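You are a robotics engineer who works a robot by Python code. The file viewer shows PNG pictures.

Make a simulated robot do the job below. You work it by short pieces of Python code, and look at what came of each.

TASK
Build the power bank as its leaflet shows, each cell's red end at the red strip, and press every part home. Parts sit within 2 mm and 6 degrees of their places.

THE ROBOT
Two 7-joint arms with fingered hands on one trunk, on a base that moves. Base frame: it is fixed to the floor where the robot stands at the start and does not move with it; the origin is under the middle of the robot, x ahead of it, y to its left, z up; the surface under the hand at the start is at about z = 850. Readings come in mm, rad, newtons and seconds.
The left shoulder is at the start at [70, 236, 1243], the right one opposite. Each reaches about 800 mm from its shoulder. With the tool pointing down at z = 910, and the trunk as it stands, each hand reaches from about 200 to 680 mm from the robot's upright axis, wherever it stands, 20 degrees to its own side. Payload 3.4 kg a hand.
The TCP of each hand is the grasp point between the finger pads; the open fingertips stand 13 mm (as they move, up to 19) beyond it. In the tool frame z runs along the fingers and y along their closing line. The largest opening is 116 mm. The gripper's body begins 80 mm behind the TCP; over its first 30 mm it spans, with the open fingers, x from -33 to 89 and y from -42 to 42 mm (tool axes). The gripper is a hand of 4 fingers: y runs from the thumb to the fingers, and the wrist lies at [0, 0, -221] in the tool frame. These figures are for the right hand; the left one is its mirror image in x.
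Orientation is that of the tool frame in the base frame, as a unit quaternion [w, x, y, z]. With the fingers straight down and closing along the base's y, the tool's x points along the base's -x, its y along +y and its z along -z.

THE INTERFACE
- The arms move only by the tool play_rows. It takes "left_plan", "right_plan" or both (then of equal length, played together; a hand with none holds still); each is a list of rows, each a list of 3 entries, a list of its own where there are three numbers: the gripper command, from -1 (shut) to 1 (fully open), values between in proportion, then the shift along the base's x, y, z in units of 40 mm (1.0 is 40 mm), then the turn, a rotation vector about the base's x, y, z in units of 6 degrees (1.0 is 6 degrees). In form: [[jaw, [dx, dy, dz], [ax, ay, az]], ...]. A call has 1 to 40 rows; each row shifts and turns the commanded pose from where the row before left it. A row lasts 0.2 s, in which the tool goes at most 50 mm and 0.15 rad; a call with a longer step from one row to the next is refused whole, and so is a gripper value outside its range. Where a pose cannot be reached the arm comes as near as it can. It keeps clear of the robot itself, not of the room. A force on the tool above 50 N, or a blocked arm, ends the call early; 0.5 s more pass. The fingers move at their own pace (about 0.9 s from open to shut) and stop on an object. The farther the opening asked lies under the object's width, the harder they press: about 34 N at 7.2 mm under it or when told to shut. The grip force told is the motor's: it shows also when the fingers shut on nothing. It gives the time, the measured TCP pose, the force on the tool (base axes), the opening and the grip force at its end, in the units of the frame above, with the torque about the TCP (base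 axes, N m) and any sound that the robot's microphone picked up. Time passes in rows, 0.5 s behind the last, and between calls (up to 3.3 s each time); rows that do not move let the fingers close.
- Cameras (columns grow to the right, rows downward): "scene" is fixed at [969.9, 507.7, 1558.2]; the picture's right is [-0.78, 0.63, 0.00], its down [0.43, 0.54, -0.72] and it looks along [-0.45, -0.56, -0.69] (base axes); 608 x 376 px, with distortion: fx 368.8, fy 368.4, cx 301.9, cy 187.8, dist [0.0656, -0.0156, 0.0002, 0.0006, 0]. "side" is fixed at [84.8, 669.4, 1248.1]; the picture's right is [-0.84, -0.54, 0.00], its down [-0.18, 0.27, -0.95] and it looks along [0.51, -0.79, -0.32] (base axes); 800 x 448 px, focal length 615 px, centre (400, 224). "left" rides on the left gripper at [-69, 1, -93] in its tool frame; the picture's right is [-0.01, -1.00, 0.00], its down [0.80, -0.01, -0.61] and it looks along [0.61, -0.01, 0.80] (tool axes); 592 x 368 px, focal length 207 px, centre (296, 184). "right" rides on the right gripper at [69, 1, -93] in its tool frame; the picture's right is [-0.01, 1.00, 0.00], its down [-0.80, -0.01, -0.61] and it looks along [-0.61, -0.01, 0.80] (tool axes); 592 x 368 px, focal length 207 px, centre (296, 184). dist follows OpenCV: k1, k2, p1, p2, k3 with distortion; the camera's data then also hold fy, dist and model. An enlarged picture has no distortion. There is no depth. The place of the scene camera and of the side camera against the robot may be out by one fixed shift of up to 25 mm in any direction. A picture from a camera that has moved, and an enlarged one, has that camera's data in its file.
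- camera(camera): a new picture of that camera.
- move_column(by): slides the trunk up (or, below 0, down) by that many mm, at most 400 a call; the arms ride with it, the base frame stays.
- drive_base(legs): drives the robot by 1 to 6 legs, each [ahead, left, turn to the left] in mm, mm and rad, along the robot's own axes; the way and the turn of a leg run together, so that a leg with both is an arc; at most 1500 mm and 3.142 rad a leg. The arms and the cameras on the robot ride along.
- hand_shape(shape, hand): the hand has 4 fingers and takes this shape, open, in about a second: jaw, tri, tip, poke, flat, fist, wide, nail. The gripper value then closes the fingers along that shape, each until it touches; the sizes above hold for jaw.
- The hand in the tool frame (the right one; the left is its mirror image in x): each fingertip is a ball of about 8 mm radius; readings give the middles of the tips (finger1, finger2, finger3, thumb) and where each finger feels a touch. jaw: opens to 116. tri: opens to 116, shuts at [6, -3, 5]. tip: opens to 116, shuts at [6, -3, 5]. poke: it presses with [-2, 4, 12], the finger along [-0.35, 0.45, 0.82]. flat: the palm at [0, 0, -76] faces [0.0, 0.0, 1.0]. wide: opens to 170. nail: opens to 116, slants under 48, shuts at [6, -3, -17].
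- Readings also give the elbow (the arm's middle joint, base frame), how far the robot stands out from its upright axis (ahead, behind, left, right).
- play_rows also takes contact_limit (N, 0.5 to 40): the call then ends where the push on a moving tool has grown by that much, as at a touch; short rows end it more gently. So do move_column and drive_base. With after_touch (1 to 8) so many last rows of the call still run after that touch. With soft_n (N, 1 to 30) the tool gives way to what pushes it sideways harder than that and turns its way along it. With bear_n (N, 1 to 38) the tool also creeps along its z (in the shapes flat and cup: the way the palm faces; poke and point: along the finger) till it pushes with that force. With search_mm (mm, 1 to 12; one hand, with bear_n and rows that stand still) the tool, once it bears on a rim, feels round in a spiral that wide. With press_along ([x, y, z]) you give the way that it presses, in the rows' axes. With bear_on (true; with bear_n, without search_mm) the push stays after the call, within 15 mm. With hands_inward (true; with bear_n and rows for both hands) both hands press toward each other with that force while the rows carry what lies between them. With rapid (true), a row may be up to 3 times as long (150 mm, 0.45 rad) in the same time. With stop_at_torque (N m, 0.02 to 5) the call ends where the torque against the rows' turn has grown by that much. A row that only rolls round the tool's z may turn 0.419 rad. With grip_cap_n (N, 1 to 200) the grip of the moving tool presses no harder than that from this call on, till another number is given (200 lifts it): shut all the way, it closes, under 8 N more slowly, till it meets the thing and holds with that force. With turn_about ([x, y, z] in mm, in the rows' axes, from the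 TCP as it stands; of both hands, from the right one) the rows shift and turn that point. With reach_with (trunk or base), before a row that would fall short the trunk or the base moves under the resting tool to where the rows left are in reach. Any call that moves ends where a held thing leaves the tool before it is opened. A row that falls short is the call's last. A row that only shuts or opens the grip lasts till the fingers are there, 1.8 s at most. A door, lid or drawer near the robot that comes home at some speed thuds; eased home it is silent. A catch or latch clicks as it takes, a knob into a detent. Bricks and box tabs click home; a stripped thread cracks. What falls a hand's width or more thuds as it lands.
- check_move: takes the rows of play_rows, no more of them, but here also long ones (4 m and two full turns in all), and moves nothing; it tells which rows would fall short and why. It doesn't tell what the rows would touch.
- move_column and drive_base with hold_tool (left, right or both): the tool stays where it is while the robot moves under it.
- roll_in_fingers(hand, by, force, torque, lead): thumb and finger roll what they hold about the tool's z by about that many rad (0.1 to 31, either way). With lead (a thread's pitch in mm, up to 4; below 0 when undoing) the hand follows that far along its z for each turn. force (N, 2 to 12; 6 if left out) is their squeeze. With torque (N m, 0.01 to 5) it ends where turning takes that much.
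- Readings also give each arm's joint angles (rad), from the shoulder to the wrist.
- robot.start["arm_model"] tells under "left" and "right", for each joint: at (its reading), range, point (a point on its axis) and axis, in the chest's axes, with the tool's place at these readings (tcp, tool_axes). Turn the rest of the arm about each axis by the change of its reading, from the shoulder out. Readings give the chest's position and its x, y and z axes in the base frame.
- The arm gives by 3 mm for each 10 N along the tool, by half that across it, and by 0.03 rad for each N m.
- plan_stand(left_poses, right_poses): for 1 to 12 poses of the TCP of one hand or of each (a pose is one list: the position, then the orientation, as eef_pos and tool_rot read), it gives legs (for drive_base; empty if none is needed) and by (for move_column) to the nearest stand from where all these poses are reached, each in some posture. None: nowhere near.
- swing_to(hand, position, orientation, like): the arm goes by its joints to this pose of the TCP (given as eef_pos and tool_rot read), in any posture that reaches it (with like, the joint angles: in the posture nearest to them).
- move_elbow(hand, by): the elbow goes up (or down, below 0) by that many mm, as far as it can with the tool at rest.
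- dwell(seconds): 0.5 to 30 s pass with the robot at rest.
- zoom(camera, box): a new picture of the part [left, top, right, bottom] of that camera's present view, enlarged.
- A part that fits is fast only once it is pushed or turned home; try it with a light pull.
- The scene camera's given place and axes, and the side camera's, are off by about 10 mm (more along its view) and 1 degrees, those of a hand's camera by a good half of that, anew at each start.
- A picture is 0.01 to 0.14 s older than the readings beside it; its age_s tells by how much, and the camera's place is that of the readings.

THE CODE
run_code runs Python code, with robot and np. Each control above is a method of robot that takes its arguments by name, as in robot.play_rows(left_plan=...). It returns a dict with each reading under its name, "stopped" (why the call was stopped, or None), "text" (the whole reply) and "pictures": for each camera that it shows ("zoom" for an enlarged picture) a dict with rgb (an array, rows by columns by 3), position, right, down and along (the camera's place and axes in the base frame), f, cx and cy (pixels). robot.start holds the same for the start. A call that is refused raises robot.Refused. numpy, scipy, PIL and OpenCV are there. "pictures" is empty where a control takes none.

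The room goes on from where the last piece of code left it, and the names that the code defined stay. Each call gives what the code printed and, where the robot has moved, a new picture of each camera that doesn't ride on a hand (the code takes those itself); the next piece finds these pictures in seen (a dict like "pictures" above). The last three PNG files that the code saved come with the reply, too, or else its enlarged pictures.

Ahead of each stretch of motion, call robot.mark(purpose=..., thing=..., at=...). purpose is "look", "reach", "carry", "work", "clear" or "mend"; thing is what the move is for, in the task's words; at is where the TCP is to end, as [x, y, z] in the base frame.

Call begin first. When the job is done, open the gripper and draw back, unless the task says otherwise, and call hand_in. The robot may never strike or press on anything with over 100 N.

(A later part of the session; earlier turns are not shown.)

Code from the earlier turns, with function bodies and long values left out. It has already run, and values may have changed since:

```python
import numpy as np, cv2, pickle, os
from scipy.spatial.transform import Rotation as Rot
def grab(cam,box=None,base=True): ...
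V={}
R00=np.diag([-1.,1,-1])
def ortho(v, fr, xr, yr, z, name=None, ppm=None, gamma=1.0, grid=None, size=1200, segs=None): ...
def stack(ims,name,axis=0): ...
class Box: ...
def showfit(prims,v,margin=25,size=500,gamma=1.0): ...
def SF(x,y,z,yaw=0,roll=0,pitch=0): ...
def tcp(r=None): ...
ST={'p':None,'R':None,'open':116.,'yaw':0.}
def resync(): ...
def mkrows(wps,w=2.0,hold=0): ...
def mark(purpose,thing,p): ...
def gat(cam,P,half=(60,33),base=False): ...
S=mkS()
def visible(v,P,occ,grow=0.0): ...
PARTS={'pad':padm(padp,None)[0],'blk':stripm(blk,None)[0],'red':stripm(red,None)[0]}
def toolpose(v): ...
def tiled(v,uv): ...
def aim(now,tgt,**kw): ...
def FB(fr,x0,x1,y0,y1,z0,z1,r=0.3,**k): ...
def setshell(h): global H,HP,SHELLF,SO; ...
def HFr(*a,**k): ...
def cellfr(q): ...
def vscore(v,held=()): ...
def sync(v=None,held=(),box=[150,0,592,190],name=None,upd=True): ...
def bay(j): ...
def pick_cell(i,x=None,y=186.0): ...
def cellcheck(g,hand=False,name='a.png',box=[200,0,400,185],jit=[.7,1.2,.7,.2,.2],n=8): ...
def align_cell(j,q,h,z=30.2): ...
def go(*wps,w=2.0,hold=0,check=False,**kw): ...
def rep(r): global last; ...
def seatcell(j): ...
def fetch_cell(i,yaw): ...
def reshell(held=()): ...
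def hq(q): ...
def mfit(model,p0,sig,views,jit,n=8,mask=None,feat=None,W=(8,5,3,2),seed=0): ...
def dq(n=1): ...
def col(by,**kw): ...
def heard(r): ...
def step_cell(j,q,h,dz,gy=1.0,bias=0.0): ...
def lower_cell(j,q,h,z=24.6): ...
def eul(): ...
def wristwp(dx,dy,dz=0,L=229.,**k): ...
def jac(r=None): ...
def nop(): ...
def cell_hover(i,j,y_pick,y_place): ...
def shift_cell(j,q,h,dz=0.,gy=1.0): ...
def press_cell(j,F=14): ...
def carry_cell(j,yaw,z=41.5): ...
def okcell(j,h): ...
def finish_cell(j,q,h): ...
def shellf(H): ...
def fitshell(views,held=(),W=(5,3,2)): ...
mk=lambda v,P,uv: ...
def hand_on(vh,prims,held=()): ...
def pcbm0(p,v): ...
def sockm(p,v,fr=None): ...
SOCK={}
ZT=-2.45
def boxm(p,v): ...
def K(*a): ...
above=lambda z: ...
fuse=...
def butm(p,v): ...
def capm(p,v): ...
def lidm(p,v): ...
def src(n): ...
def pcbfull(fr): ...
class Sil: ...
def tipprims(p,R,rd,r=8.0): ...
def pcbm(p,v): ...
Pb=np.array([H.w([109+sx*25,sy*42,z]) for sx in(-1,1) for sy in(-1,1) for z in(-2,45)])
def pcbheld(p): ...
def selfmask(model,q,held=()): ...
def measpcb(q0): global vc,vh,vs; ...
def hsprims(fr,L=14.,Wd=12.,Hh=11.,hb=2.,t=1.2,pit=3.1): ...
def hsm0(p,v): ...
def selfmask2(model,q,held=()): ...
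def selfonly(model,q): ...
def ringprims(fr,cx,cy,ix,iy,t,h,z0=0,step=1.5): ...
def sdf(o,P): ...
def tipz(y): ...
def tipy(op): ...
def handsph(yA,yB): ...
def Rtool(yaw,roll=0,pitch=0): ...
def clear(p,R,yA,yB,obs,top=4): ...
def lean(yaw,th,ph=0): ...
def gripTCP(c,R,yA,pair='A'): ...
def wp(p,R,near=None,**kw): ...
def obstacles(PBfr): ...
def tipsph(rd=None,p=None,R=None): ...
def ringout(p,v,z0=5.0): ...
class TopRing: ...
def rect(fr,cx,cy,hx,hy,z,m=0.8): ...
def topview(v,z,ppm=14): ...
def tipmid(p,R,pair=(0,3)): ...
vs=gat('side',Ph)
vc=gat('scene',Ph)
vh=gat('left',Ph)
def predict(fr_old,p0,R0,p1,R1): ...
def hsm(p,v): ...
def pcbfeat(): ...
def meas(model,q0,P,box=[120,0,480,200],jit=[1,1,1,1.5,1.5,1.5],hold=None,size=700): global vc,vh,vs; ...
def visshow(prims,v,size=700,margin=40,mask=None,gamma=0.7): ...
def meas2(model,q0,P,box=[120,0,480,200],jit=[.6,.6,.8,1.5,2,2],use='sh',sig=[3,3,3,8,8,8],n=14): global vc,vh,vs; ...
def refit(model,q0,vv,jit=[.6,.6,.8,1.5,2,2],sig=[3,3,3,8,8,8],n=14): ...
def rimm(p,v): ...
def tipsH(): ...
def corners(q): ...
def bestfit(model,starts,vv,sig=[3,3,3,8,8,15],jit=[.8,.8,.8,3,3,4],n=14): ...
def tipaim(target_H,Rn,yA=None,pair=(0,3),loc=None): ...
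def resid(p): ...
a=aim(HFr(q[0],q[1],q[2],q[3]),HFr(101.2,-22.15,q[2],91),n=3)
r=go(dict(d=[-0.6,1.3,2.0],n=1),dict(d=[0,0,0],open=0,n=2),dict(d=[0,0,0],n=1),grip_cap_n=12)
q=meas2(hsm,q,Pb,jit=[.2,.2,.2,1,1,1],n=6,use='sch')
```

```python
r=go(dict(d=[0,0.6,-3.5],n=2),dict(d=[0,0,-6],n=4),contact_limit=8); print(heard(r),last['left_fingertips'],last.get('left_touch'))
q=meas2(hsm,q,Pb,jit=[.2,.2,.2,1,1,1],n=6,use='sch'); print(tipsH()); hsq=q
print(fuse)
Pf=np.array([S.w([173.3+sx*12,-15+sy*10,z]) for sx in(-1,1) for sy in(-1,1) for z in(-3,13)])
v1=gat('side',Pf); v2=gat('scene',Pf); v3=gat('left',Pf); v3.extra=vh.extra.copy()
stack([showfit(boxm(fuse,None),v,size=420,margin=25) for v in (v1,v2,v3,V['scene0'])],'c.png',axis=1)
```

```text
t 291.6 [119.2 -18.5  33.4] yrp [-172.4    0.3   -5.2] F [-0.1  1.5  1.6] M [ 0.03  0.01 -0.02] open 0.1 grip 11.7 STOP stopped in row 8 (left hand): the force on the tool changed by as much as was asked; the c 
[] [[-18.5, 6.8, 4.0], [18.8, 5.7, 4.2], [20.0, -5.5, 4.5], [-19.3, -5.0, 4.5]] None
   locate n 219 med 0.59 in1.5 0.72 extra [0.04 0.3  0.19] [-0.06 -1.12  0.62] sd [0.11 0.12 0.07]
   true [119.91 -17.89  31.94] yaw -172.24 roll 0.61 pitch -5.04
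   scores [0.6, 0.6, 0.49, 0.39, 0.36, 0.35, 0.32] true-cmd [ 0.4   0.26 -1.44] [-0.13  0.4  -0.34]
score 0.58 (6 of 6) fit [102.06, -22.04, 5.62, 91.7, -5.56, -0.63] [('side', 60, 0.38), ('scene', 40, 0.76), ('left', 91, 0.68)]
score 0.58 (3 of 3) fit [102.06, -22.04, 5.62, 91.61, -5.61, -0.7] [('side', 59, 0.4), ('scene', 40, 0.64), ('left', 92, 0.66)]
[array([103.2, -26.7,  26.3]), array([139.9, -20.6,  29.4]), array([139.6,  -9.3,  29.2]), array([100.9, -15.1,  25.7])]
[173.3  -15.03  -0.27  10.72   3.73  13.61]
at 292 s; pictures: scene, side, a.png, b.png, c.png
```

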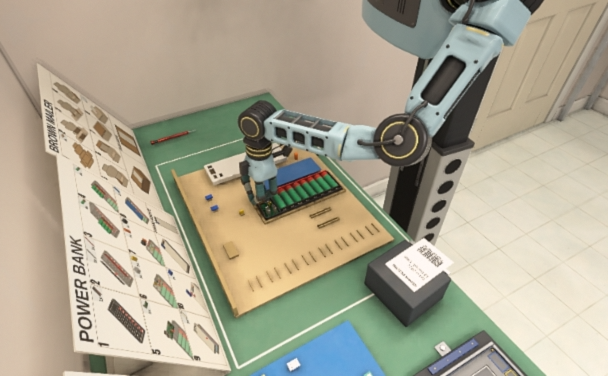

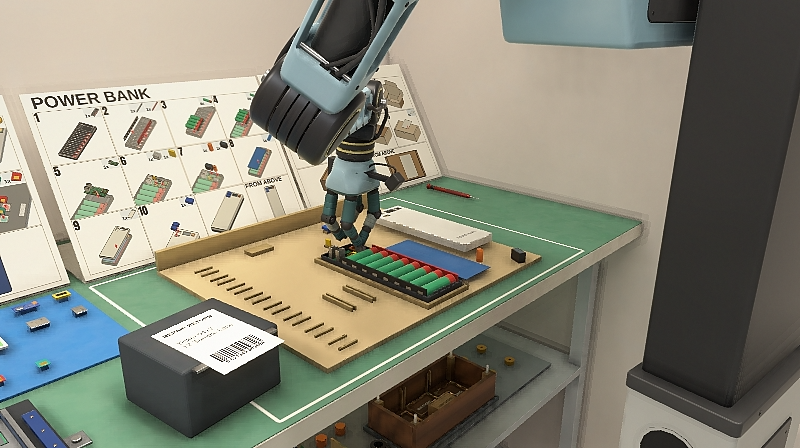

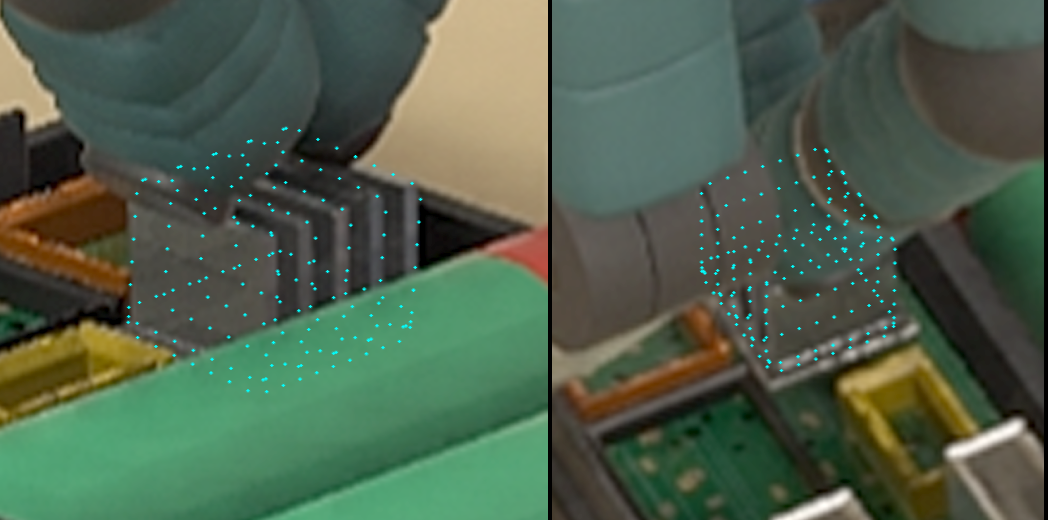

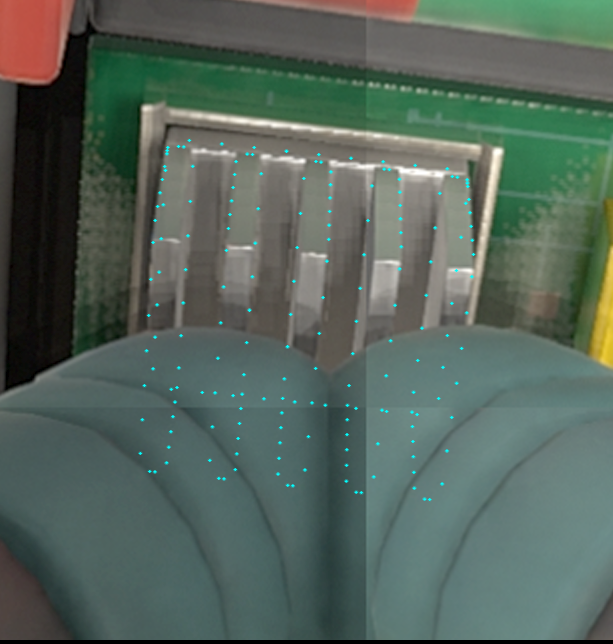

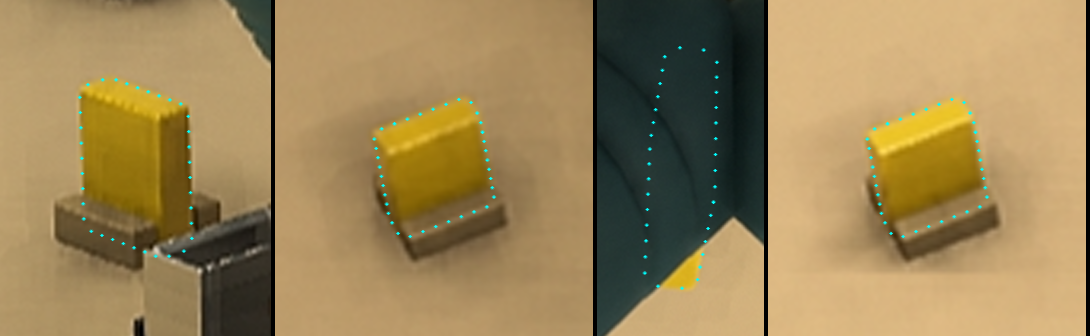

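```python
hsq=[101.4,-22.03,5.3,91.5,0,0]
PB=HFr(109.25,0,5.3,0,0,0)
for k in('usb1','usb2'): SOCK[k][4]=18.0
INS={'hs':Box(HFr(101.4,-22.03,5.3+5.4,91.5),[7,6,5.4],0.2)}
def obst(): 
    O=obstacles(PB); O.update(INS); return O
def fusem0(p,v):
    fr=SF(p[0],p[1],ZT,p[2]); return [FB(fr,-p[3]/2,p[3]/2,-p[4]/2,p[4]/2,0,p[5],0.5,step=1.2),FB(fr,-p[6],p[6],p[7],p[8],0,p[9],0.2,step=1.2),FB(fr,-p[6],p[6],-p[8],-p[7],0,p[9],0.2,step=1.2)]
q0=[173.3,-15.03,0,10.9,3.9,13.7,5.5,2.3,5.3,4]
def mk(model,q):
    def f(v,P,uv): return tiled(v,uv)&visible(v,P,model(q,v),-0.2)&visible(v,P,list(obst().values())[:-2] if v is v1 else [])
    return f
vv=[v1,v2,V['scene0'],V['side0'],V['right0']]
fq=mfit(fusem0,q0,[1,1,1,.5,.5,.7,1,.3,1,1],vv,[.2,.2,.3,.2,.2,.2,.4,.1,.4,.4],n=10,mask=mk(fusem0,q0),W=(5,3,2))
stack([showfit(fusem0(fq,None),v,size=420,margin=14) for v in vv[:4]],'a.png',axis=1)
O=obst()
for th in(0,10,15,20,25):
    for zc in(21.5,23):
        R=lean(90,th); print(th,zc,'place',clear(gripTCP(H.w([100.25,-1,zc]),R,8.3),R,8.3,6.3,O,5))
```

```text
score 0.90 (10 of 10) fit [173.32, -15.04, 0.08, 10.75, 3.91, 13.68, 5.42, 2.36, 5.34, 3.58] [('side', 60, 0.24), ('scene', 66, 0.25), ('scene', 66, 0.25), ('side', 70, 0.25), ('right', 76, 0.2)]
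0 21.5 place [(-1.7, 'red', 'B+link'), (0.0, 'c7', 'A+nail'), (2.0, 'so10', 'B+nail'), (3.1, 'hs', 'B+tip'), (3.5, 'so8', 'A+nail')]
0 23 place [(-0.6, 'red', 'B+tip'), (0.9, 'c7', 'A+nail'), (3.5, 'so10', 'B+nail'), (3.9, 'hs', 'B-nail'), (4.9, 'so8', 'A+nail')]
10 21.5 place [(-0.4, 'c7', 'A+nail'), (0.2, 'red', 'B+nail'), (2.9, 'so8', 'A+nail'), (3.3, 'dsock', 'A-nail'), (3.9, 'yel', 'A-tip')]
10 23 place [(0.4, 'c7', 'A+nail'), (1.7, 'red', 'B+nail'), (4.2, 'so8', 'A+nail'), (4.6, 'yel', 'A-nail'), (4.7, 'dsock', 'A-nail')]
15 21.5 place [(-0.5, 'c7', 'A+nail'), (2.6, 'so8', 'A+nail'), (3.0, 'dsock', 'A-nail'), (3.1, 'red', 'B+nail'), (3.8, 'yel', 'A-nail')]
15 23 place [(0.2, 'c7', 'A+nail'), (4.0, 'so8', 'A+nail'), (4.5, 'dsock', 'A-nail'), (4.5, 'yel', 'A-nail'), (4.6, 'red', 'B+nail')]
20 21.5 place [(-0.6, 'c7', 'A+nail'), (2.5, 'so8', 'A+nail'), (2.8, 'dsock', 'A-nail'), (3.8, 'yel', 'A-nail'), (5.6, 'hs', 'A-nail')]
20 23 place [(0.1, 'c7', 'A+nail'), (3.8, 'so8', 'A+nail'), (4.3, 'dsock', 'A-nail'), (4.4, 'yel', 'A-nail'), (5.7, 'hs', 'A-nail')]
25 21.5 place [(-0.7, 'c7', 'A+nail'), (2.4, 'so8', 'A+nail'), (2.7, 'dsock', 'A-nail'), (3.8, 'yel', 'A-nail'), (5.1, 'hs', 'A-nail')]
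25 23 place [(0.0, 'c7', 'A+nail'), (3.7, 'so8', 'A+nail'), (4.2, 'dsock', 'A-nail'), (4.3, 'yel', 'A-nail'), (5.2, 'hs', 'A-nail')]
at 292 s; pictures: a.png
```

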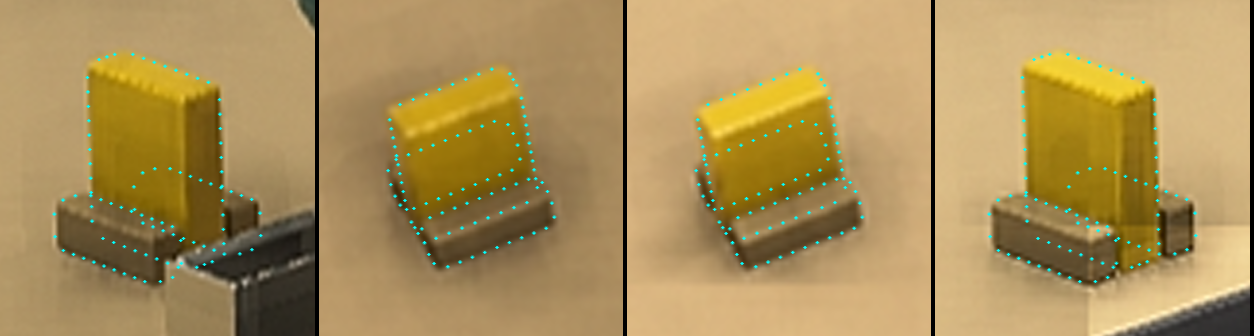

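```python
TH=12; Rp=lean(180.4,TH)
LOC=np.array([-18.8,0,4.2])
def tcpfor(mid_w,R,loc=LOC): return mid_w-R@loc
pg=tcpfor(S.w([173.32,-15.04,12.1]),Rp)
mark('clear','heat sink',S.l(ST['p'])+[0,0,14])
w0=dict(d=[0,0,5],v=30)
mark('reach','fuse',S.l(pg)+[0,0,7])
r=go(w0,dict(d=[6,0,10],v=70),wp(pg+S.R@np.array([-6,0,25]),Rp,open=13,v=120),wp(pg+[0,0,7.5],Rp,v=45)); print(heard(r),last['left_fingertips'])
Pf=np.array([S.w([173.3+sx*14,-15+sy*22,z]) for sx in(-1,1) for sy in(-1,1) for z in(-3,30)])
def look_at(prims,P):
    global vs,vc,vh
    vs=gat('side',P); vc=gat('scene',P); vh=grab('left',[150,0,450,215],base=False); vh.read=last
    p,R=hand_on(vh,prims); print('tips mid',S.l(p+R@LOC),' reading',S.l(tcp()[0]+tcp()[1]@LOC))
    tp=tipsph(None,p,R); pr=[tp[0],tp[3]]+prims
    stack([showfit(pr,vs,size=650,gamma=.8),showfit(pr,vc,size=650,gamma=.8)],'a.png',axis=1); stack([showfit(pr,vh,size=900,margin=30,gamma=.8)],'b.png')
    return p,R
p,R=look_at(fusem0(fq,None),Pf)
try: sync(vh,upd=False); print('tips mid by shell',S.l(toolpose(vh)[0]+toolpose(vh)[1]@LOC))
except Exception as e: print(e)
```

```text
t 293.0 [189.  -14.9  24.3] yrp [-179.8   -0.4  -11.5] F [-0.1 -0.4 -0.3] M [-0.02 -0.02  0.  ] open 12.1 grip 0.1  
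   rows 4 err [-1.8  -0.02 -3.36] [-0.45  0.45 -0.31]
[] [[-19.4, 14.6, 4.7], [18.9, 14.9, 5.1], [18.4, -14.4, 4.3], [-18.9, -14.0, 5.3]]
   locate n 94 med 0.83 in1.5 0.83 extra [-0.09  0.81  0.03] [-0.46 -1.16  1.08] sd [0.38 0.15 0.41]
   true [190.29 -14.1   23.37] yaw -179.37 roll 0.17 pitch -11.61
   scores [0.58, 0.58, 0.56, 0.39, 0.29] true-cmd [-0.55  0.82 -4.25]
tips mid [172.72 -14.29  15.47]  reading [171.46 -15.03  16.38]
   locate n 33 med 0.16 in1.5 0.97 extra [-0.09  0.09  0.05] [-2.48 -6.2   8.22] sd [0.19 0.25 0.35]
   true [192.38 -17.59  14.9 ] yaw -179.82 roll -0.37 pitch -11.61
   scores [0.84, 0.6, 0.59, 0.56, 0.48, 0.42, 0.41] true-cmd [  1.54  -2.67 -12.71] [-0.4   0.39 -0.3 ]
tips mid by shell [174.81 -17.67   7.01]
at 293 s; pictures: scene, side, a.png, b.png
```

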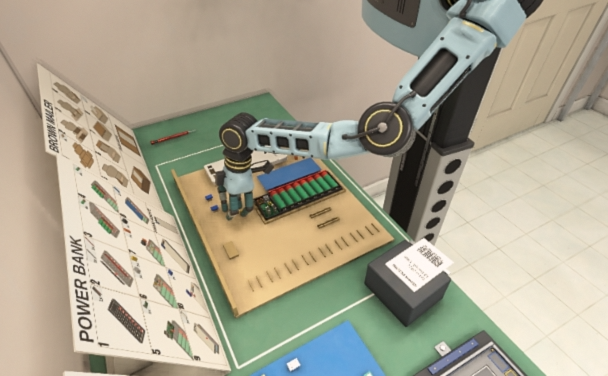

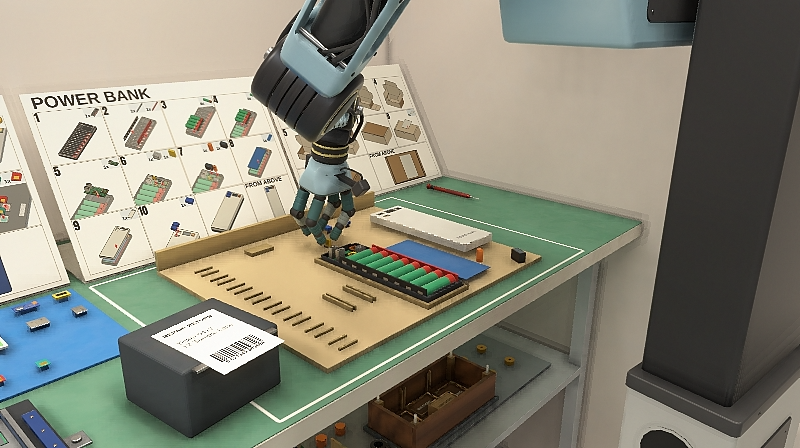

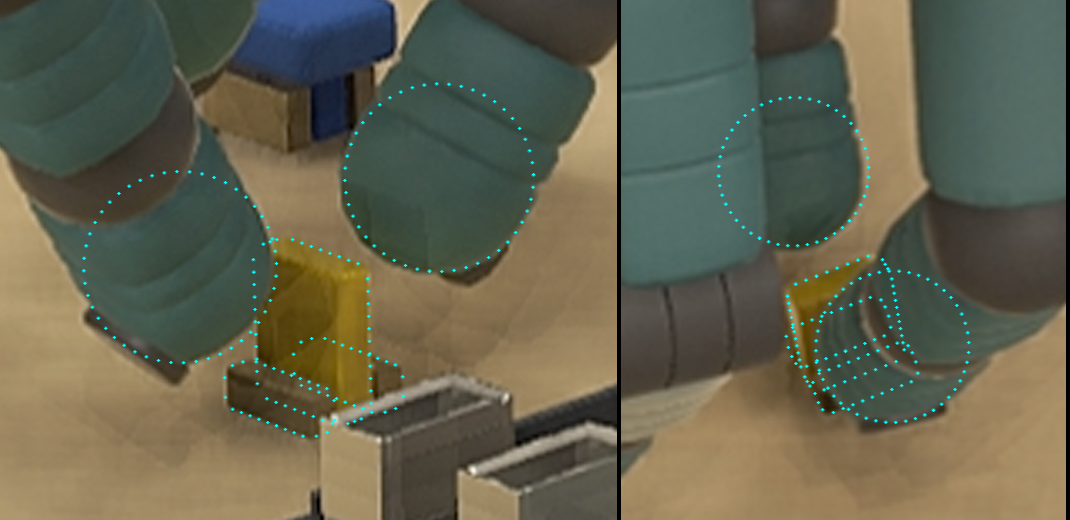

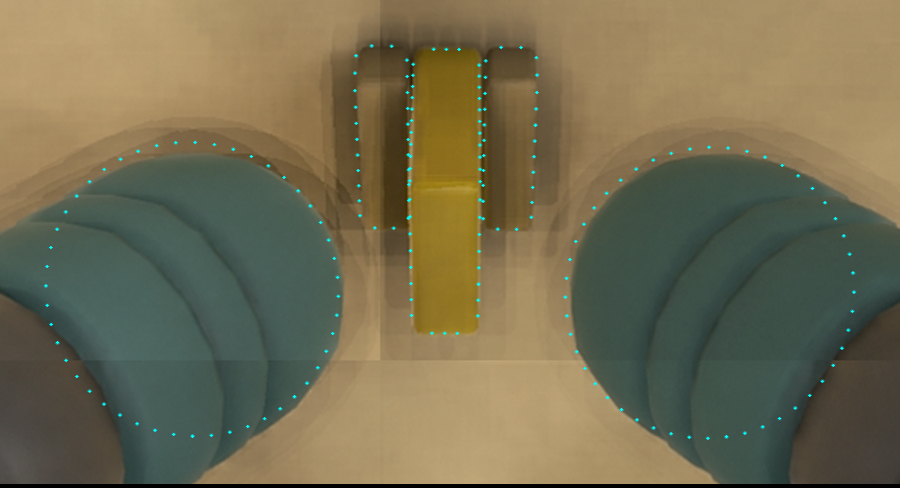

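```python
rows,_,_,_=mkrows([dict(d=[0,0,20],v=50)],2.0,0); print(len(rows),np.round([r[1][2]*40 for r in rows],1))
rows,_,_,_=mkrows([dict(d=[0,0,5],v=30),dict(d=[6,0,10],v=70),dict(d=[60,0,0],v=120),dict(d=[6,0,-18],v=45)],2.0,0); print(len(rows),np.round([np.array(r[1])*40 for r in rows],1))
mark('reach','fuse',S.l(ST['p'])+[0.6,-0.8,-3.5])
r=go(dict(d=[0.6,-0.8,-3.5],n=2),contact_limit=3); print(heard(r),last['left_fingertips'])
p,R=look_at(fusem0(fq,None),Pf)
```

```text
3 [5.1 9.8 5.1]
4 [[ 6.2 -1.   5.2]
 [31.1 -5.1  4.1]
 [29.4 -4.8 -6.3]
 [ 4.2 -0.7 -6. ]]
t 293.9 [191.8 -16.   20.7] yrp [-179.8   -0.5  -11.7] F [-0.1  0.6  0.1] M [-0.    0.01 -0.02] open 12.4 grip 0.1  
   rows 4 err [ 0.41 -0.27 -3.46] [-0.55  0.33 -0.32]
[] [[-19.4, 14.6, 4.7], [18.9, 14.9, 5.1], [18.4, -14.4, 4.3], [-18.9, -14.5, 5.0]]
   locate n 95 med 0.73 in1.5 0.80 extra [-0.05  0.13  0.03] [ 1.2  -1.33 -0.14] sd [0.18 0.14 0.31]
   true [191.37 -14.59  21.11] yaw -179.72 roll -0.35 pitch -11.79
   scores [0.61, 0.61, 0.41, 0.31, 0.27] true-cmd [-0.07  1.13 -3.  ]
tips mid [173.82 -14.7   13.16]  reading [174.29 -16.09  12.74]
at 294 s; pictures: scene, side, a.png, b.png
```

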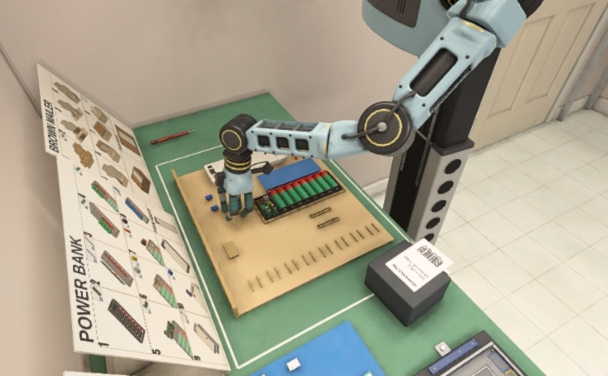

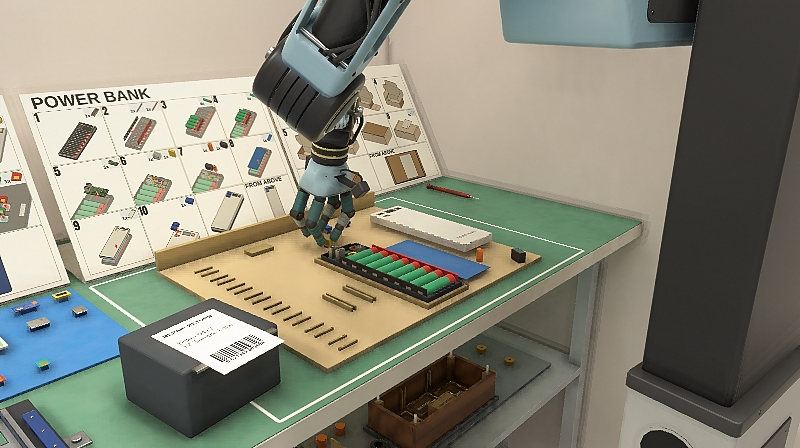

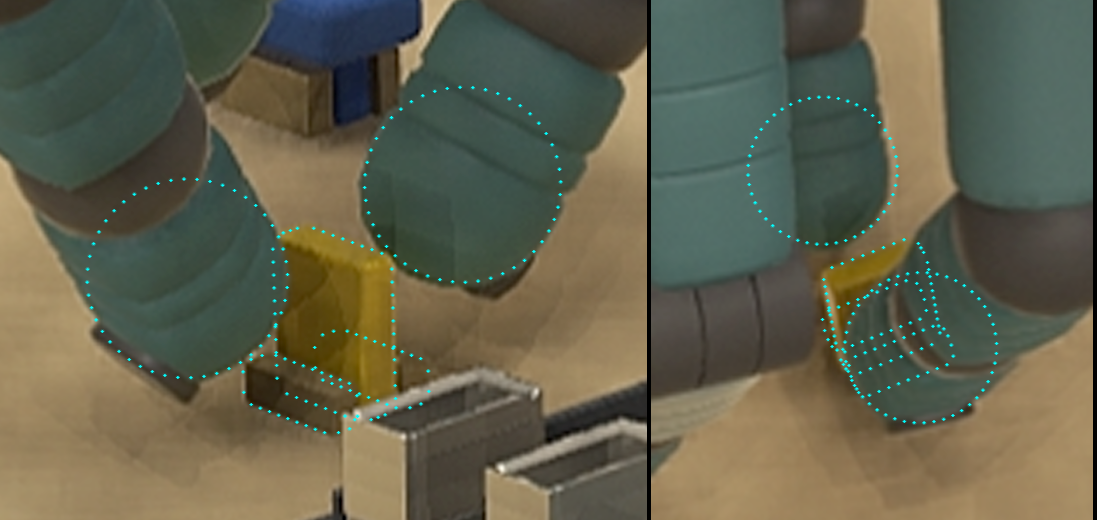

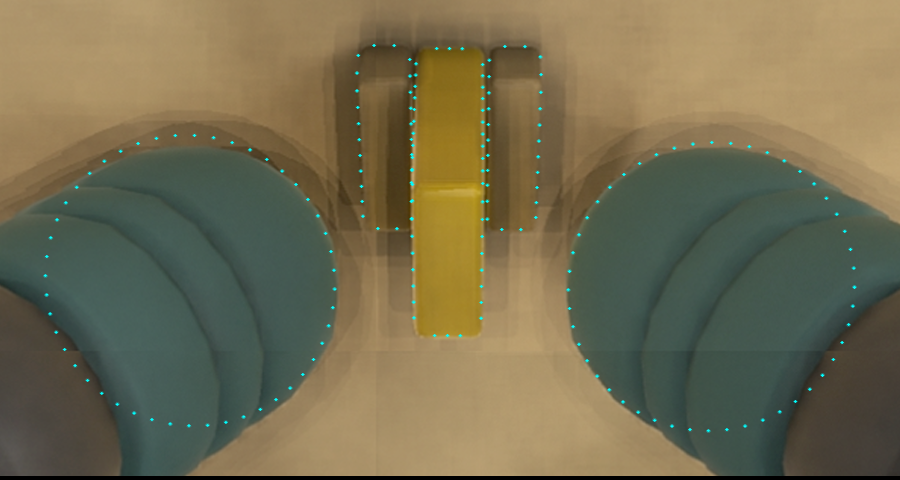

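```python
r=go(dict(d=[-0.3,-0.3,-1.1],n=1),dict(d=[0,0,0],n=1),dict(d=[0,0,0],open=0,n=3),hold=2,grip_cap_n=3); print(heard(r),last['left_fingertips'],last.get('left_touch'))
p,R=look_at(fusem0(fq,None)[1:],Pf)
```

```text
t 296.7 [191.3 -16.   20. ] yrp [-179.8   -0.5  -11.7] F [-0.   0.1  0.1] M [ 0.01 -0.02 -0.02] open 1.0 grip 2.8  
   rows 9 err [ 0.2   0.04 -3.06] [-0.55  0.33 -0.32]
[] [[-18.8, 9.3, 5.2], [19.1, 7.0, 4.5], [18.3, -6.2, 4.1], [-18.9, -7.6, 5.2]] [[-19.1, 1.6, 3.8], None, None, [-19.2, -2.0, 4.9]]
   locate n 20 med 0.35 in1.5 0.80 extra [-0.09  0.1   0.04] [-0.25  0.38 -0.24] sd [0.12 0.16 0.37]
   true [191.1  -15.14  20.88] yaw -179.71 roll -0.33 pitch -11.66
   scores [0.55, 0.55, 0.53, 0.48, 0.44] true-cmd [-0.04  0.88 -2.13]
tips mid [173.53 -15.26  12.97]  reading [173.78 -16.08  12.04]
at 297 s; pictures: scene, side, a.png, b.png
```

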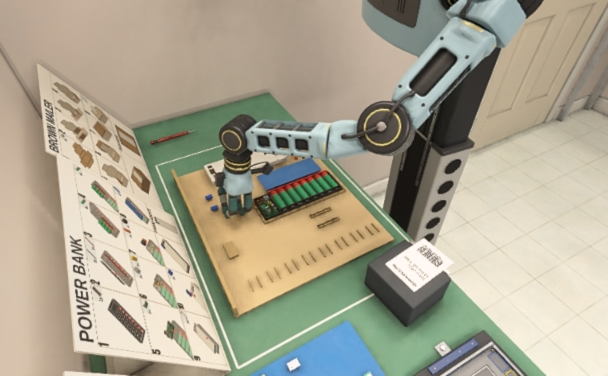

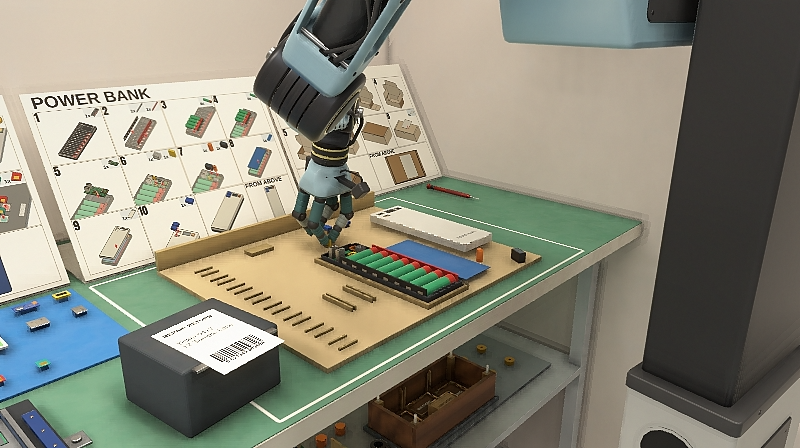

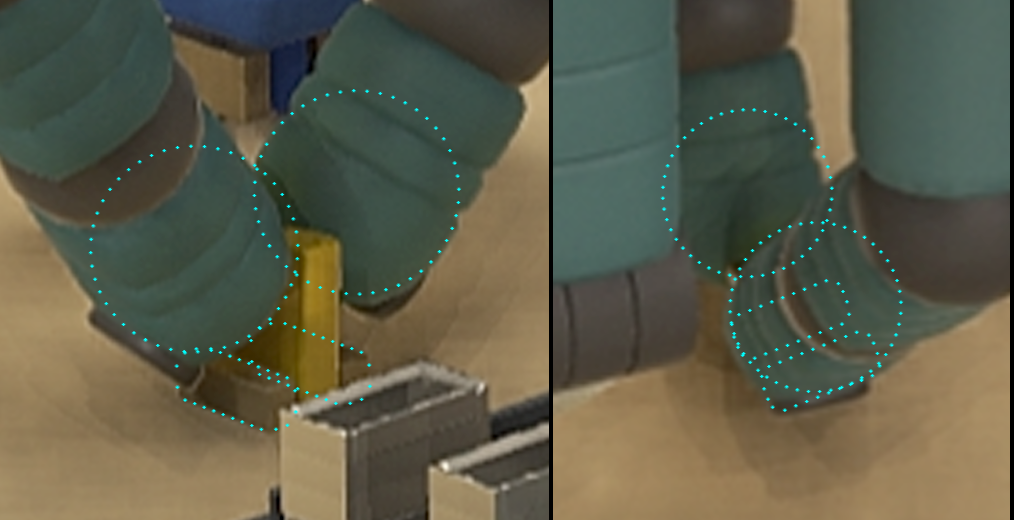

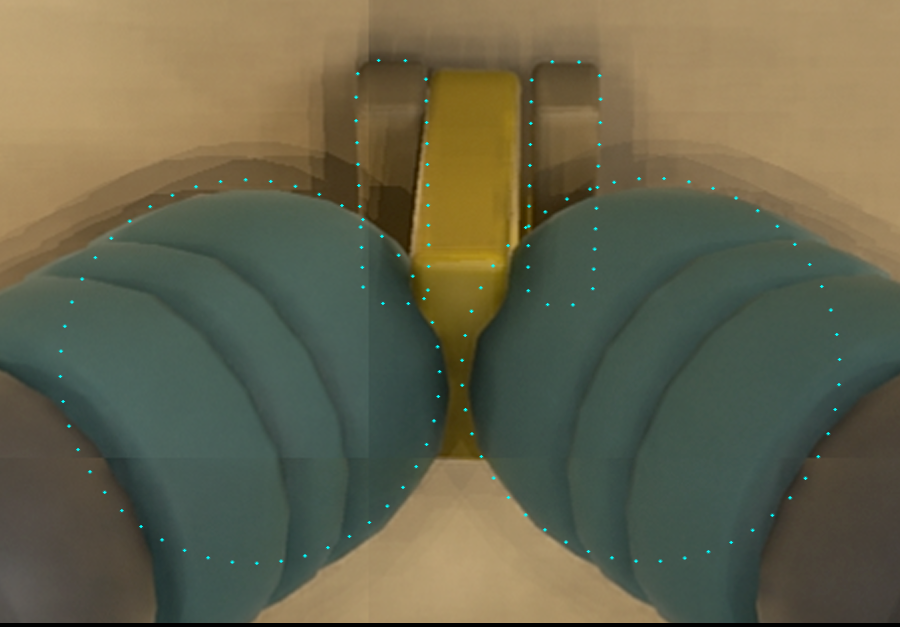

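```python
from scipy.interpolate import PchipInterpolator
def curpose():
    e=Rot.from_matrix(S.R.T@ST['R']@R00.T).as_euler('zxy',degrees=True); e[0]+=360*round((ST['yaw']-e[0])/360)
    return np.r_[S.l(ST['p']),e,ST['open']]
def spl(*keys):
    """keys: dicts with n rows each; pchip through them"""
    K=[curpose()]; T=[0]
    for k in keys:
        x=K[-1].copy()
        if 'p' in k: x[:3]=k['p']
        if 'd' in k: x[:3]+=k['d']
        for i,nm in enumerate(('yaw','roll','pitch','open')):
            if nm in k: x[3+i]=k[nm]
        K.append(x); T.append(T[-1]+k['n'])
    K=np.array([K[0]]+K+[K[-1]]); T=np.array([-1]+T+[T[-1]+1]); X=PchipInterpolator(T,K)(np.arange(1,T[-2]+1))
    return [dict(p=x[:3],yaw=x[3],roll=x[4],pitch=x[5],open=x[6],n=1) for x in X]
def rowsof(W):
    rows=[];p=ST['p'];R=ST['R']
    for w in W:
        p1=S.w(w['p']);R1=Rtool(w['yaw'],w['roll'],w['pitch'])
        rows.append([float(np.clip(w['open']/58-1,-1,1)),((p1-p)/40).tolist(),(np.degrees(Rot.from_matrix(R1@R.T).as_rotvec())/6).tolist()]); p,R=p1,R1
    return rows,p,R
def pathcheck(W,yA,yB,held=None,O=None,dz=-2.5,skip=()):
    O=O or obst(); O={k:v for k,v in O.items() if k not in skip}; out=[]
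    rows,_,_=rowsof(W); print('rows',len(rows),'max step',np.round(max(np.linalg.norm(r[1])*40 for r in rows),1),'max turn',np.round(max(np.linalg.norm(r[2])*6 for r in rows),1))
    for i,w in enumerate(W):
        p=S.w(w['p'])+[0,0,dz];R=Rtool(w['yaw'],w['roll'],w['pitch']); c=clear(p,R,yA,yB,O,1)[0]
        if held is not None:
            P=p+held@R.T; h=min((round(float(sdf(o,P).min()),1),k) for k,o in O.items()); out.append((c[0],c[1],h[0],h[1]))
        else: out.append(c[:2])
    print(out)
def run(W,hold=0,**kw):
    rows,p,R=rowsof(W); rows+=[[rows[-1][0],[0,0,0],[0,0,0]]]*hold
    for i in range(0,len(rows),40):
        r=robot.play_rows(left_plan=rows[i:i+40],**kw)
        if r['stopped']: break
    ST['open']=W[-1]['open']; ST['yaw']=W[-1]['yaw']; rep(r)
    if r['stopped']: resync()
    else:
        ST['p'],ST['R']=p,R; pm,Rm=tcp(); print('   rows',len(rows),'err',S.R.T@(pm-p))
    return r
print(mkrows([dict(d=[0,0,0],open=29,n=1)],2.0,0)[0])
def fusem(p,v): return [FB(HFr(*p[:6]),-5.4,5.4,-1.95,1.95,0,13.7,0.5,step=1.0)]
fnow=SF(173.4,-15.1,ZT,0)
def heldpts(fr,hx,hy,h,p,R): return (np.array([fr.w([a*hx,b*hy,z]) for a in(-1,0,1) for b in(-1,0,1) for z in(0,h)])-p)@R
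hp=heldpts(fnow,5.5,2,14,p,R)
a2=aim(fnow,HFr(100.25,-1,15.0,-90),near=90); a1=aim(fnow,HFr(104,-2,27,-86),near=95); am=aim(fnow,HFr(160,-13,22,-12),near=170)
W=spl(dict(d=[0,0,9],n=2),dict(am,n=3),dict(a1,n=11),dict(a2,n=3)); pathcheck(W,8.5,6.5,hp); print(a2)
```

```text
[[-0.9359756097560976, [0.0, 0.0, 0.0], [0.0, 0.0, 0.0]], [-0.75, [0.0, 0.0, 0.0], [0.0, 0.0, 0.0]], [-0.5640243902439024, [0.0, 0.0, 0.0], [0.0, 0.0, 0.0]], [-0.5, [0.0, 0.0, 0.0], [0.0, 0.0, 0.0]]]
rows 19 max step 8.4 max turn 8.5
[(9.7, 'tray', 2.8, 'tray'), (15.4, 'tray', 8.5, 'tray'), (21.3, 'tray', 14.4, 'tray'), (27.5, 'tray', 20.6, 'tray'), (29.2, 'railx', 23.3, 'railx'), (24.7, 'so14', 20.9, 'railx'), (20.7, 'so14', 16.7, 'so14'), (18.1, 'so14', 12.7, 'so14'), (17.9, 'so14', 11.1, 'so14'), (19.1, 'so14', 11.6, 'so14'), (17.4, 'usb2', 11.9, 'so14'), (16.1, 'usb2', 13.3, 'so14'), (16.0, 'usb2', 13.0, 'usb2'), (16.5, 'usb2', 12.4, 'hs'), (16.9, 'usb2', 12.6, 'hs'), (17.4, 'usb2', 12.7, 'hs'), (15.3, 'c7', 10.5, 'hs'), (9.4, 'c7', 7.2, 'yel'), (6.4, 'c7', 4.1, 'yel')]
{'p': array([ 99.03, -19.13,  40.47]), 'yaw': np.float64(90.41019488960052), 'roll': np.float64(-11.99970138625565), 'pitch': np.float64(-0.08528361601597603)}
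at 297 s; pictures: none, as the robot has not moved
```

```python
mark('carry','fuse',a2['p'])
r=run(W,hold=1); print(heard(r),last['left_fingertips'],last.get('left_touch'))
PARTS['hs']=INS['hs']
for k,o in zip(('pcb','usb1','usb2'),pcbfull(PB)):
    if k!='pcb': PARTS[k]=o
q=meas2(fusem,[100.25,-1,14.5,-90,0,0],Pb,box=[120,0,480,215],jit=[1,1,1,2,3,3],n=24,use='sch'); print(tipsH())
```

```text
t 300.9 [ 99.5 -19.   38.4] yrp [ 90.3 -11.6   0.6] F [ 0.6  0.1 -0.5] M [ 0.    0.   -0.02] open 1.0 grip 2.5  
   rows 20 err [ 0.47  0.18 -2.11]
[] [[-18.8, 9.3, 5.2], [19.1, 7.0, 4.5], [18.3, -6.2, 4.1], [-18.9, -7.6, 5.2]] [[-18.9, 1.7, 3.6], None, None, [-18.4, -2.8, 5.1]]
   locate n 222 med 0.77 in1.5 0.80 extra [ 0.29 -0.05 -0.14] [-0.12  0.06  0.34] sd [0.1  0.12 0.07]
   true [100.37 -18.46  38.69] yaw 90.41 roll -11.34 pitch 0.87
   scores [0.63, 0.62, 0.6, 0.55, 0.46, 0.29, 0.28] true-cmd [ 1.33  0.67 -1.78] [ 0.66  0.95 -0.  ]
score 0.74 (7 of 24) fit [99.92, 0.48, 16.57, -88.24, 0.18, 1.95] [('side', 33, 0.22), ('scene', 29, 1.01), ('left', 30, 0.25)]
score 0.79 (1 of 12) fit [99.38, 0.67, 16.72, -83.55, -3.46, 2.73] [('side', 34, 0.24), ('scene', 27, 0.47), ('left', 27, 0.59)]
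[array([91.1, -0.7, 30. ]), array([ 93.8, -37.7,  38.1]), array([107. , -36.8,  38.2]), array([108. ,  -0.5,  29.7])]
at 301 s; pictures: scene, side, a.png, b.png
```

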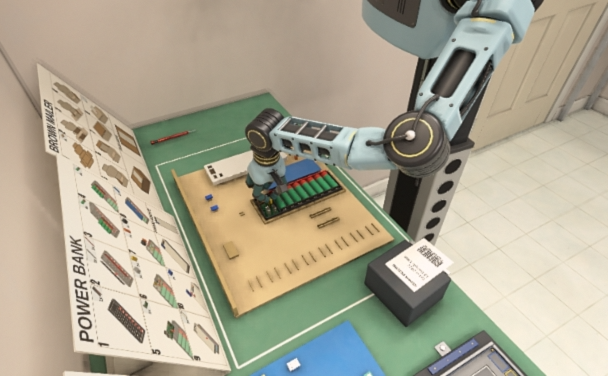

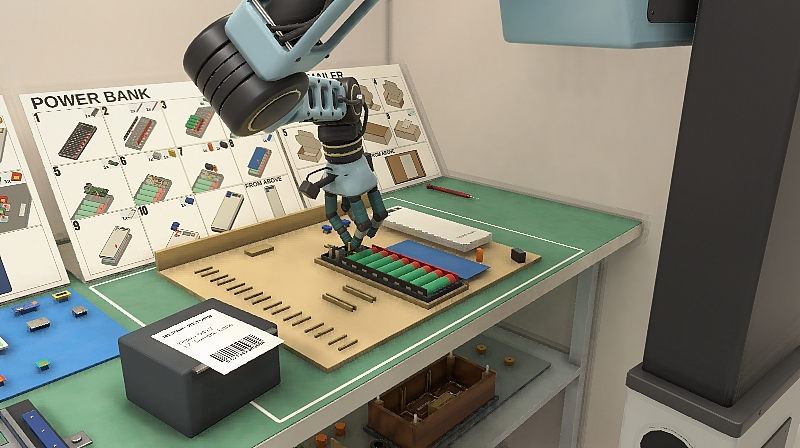

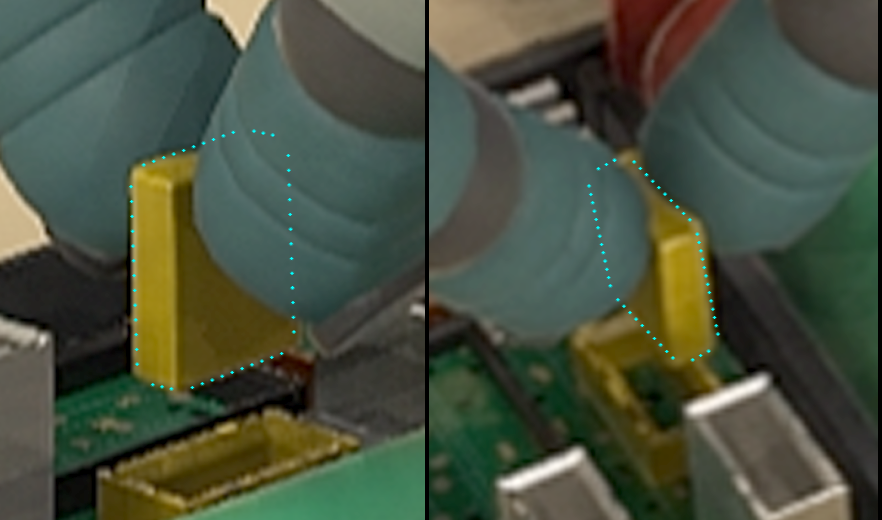

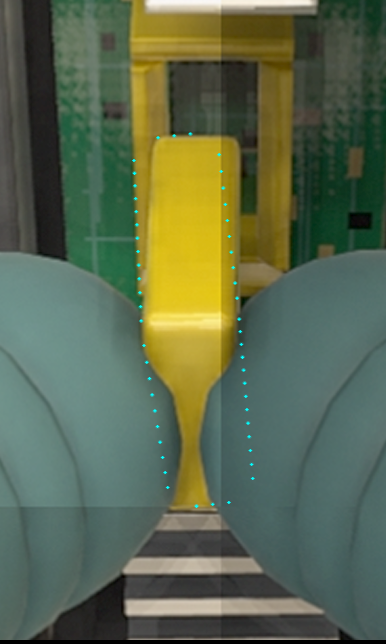

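```python
q=refit(fusem,[99.9,0.4,16.5,-89.6,0,1.5],[vs,vc,vh],jit=[.3,.3,.3,.3,.5,1],sig=[3,3,3,.4,1.0,4],n=10)
pr=ringprims(H,100.25,-1,3.1,6.6,0.8,10.4,z0=5.3)
stack([showfit(pr,vs,size=500,margin=30),showfit(pr,vc,size=500,margin=30),showfit(pr,vh,size=500,margin=30)],'c.png',axis=1)
```

```text
score 0.74 (4 of 10) fit [99.19, 0.65, 16.82, -86.48, -2.94, 1.98] [('side', 34, 0.25), ('scene', 25, 0.5), ('left', 39, 0.74)]
score 0.74 (2 of 5) fit [99.2, 0.64, 16.81, -86.33, -2.98, 1.95] [('side', 34, 0.27), ('scene', 29, 0.46), ('left', 39, 0.62)]
at 301 s; pictures: a.png, b.png, c.png
```

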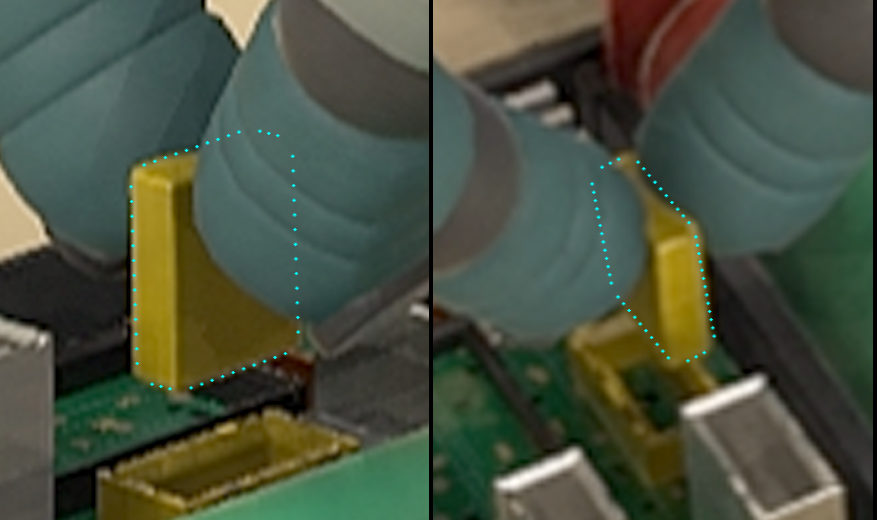

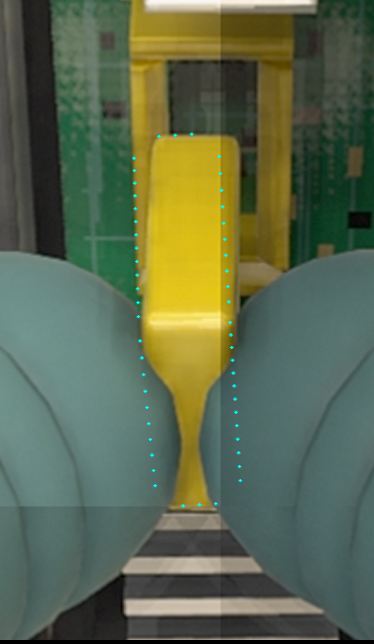

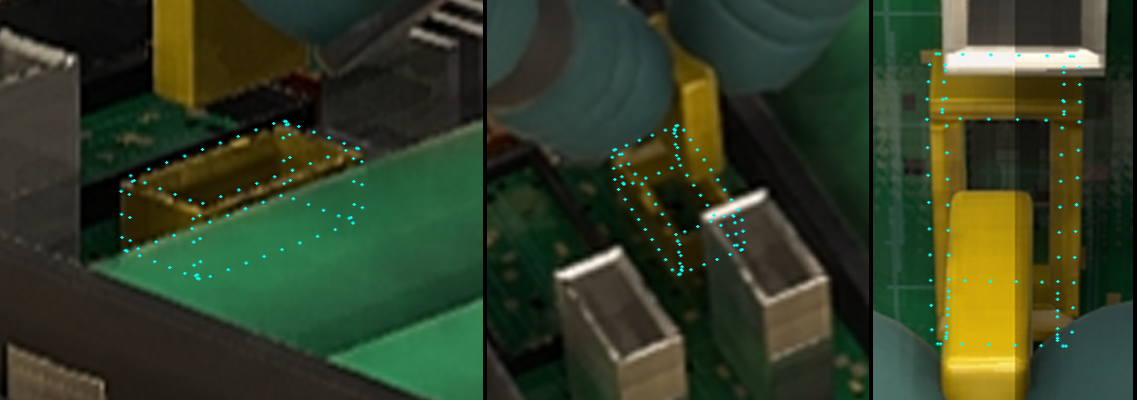

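```python
def fusem4(p,v): return fusem([p[0],p[1],p[2],-89.6,0,p[3]],v)
q4=refit(fusem4,[99.6,0.5,16.6,1.5],[vs,vc],jit=[.3,.3,.3,1],sig=[3,3,3,4],n=10); q=[*q4[:3],-89.6,0,q4[3]]
F=HFr(*q); print(np.round([H.l(F.w([a*5.4,0,z])) for a in(-1,1) for z in(0,13.7)],1))
stack([ortho(vh,H,(92,108),(-12,12),10.4,ppm=30,grid=1),ortho(vh,H,(92,108),(-12,12),q[2],ppm=30,grid=1)],'c.png',axis=1)
```

```text
score 0.86 (10 of 10) fit [99.43, 0.74, 16.8, 1.68] [('side', 33, 0.2), ('scene', 31, 0.18)]
score 0.86 (5 of 5) fit [99.44, 0.73, 16.79, 1.59] [('side', 33, 0.21), ('scene', 31, 0.21)]
[[99.4  6.1 16.9]
 [99.4  5.7 30.6]
 [99.5 -4.7 16.6]
 [99.5 -5.  30.3]]
at 301 s; pictures: a.png, b.png, c.png
```

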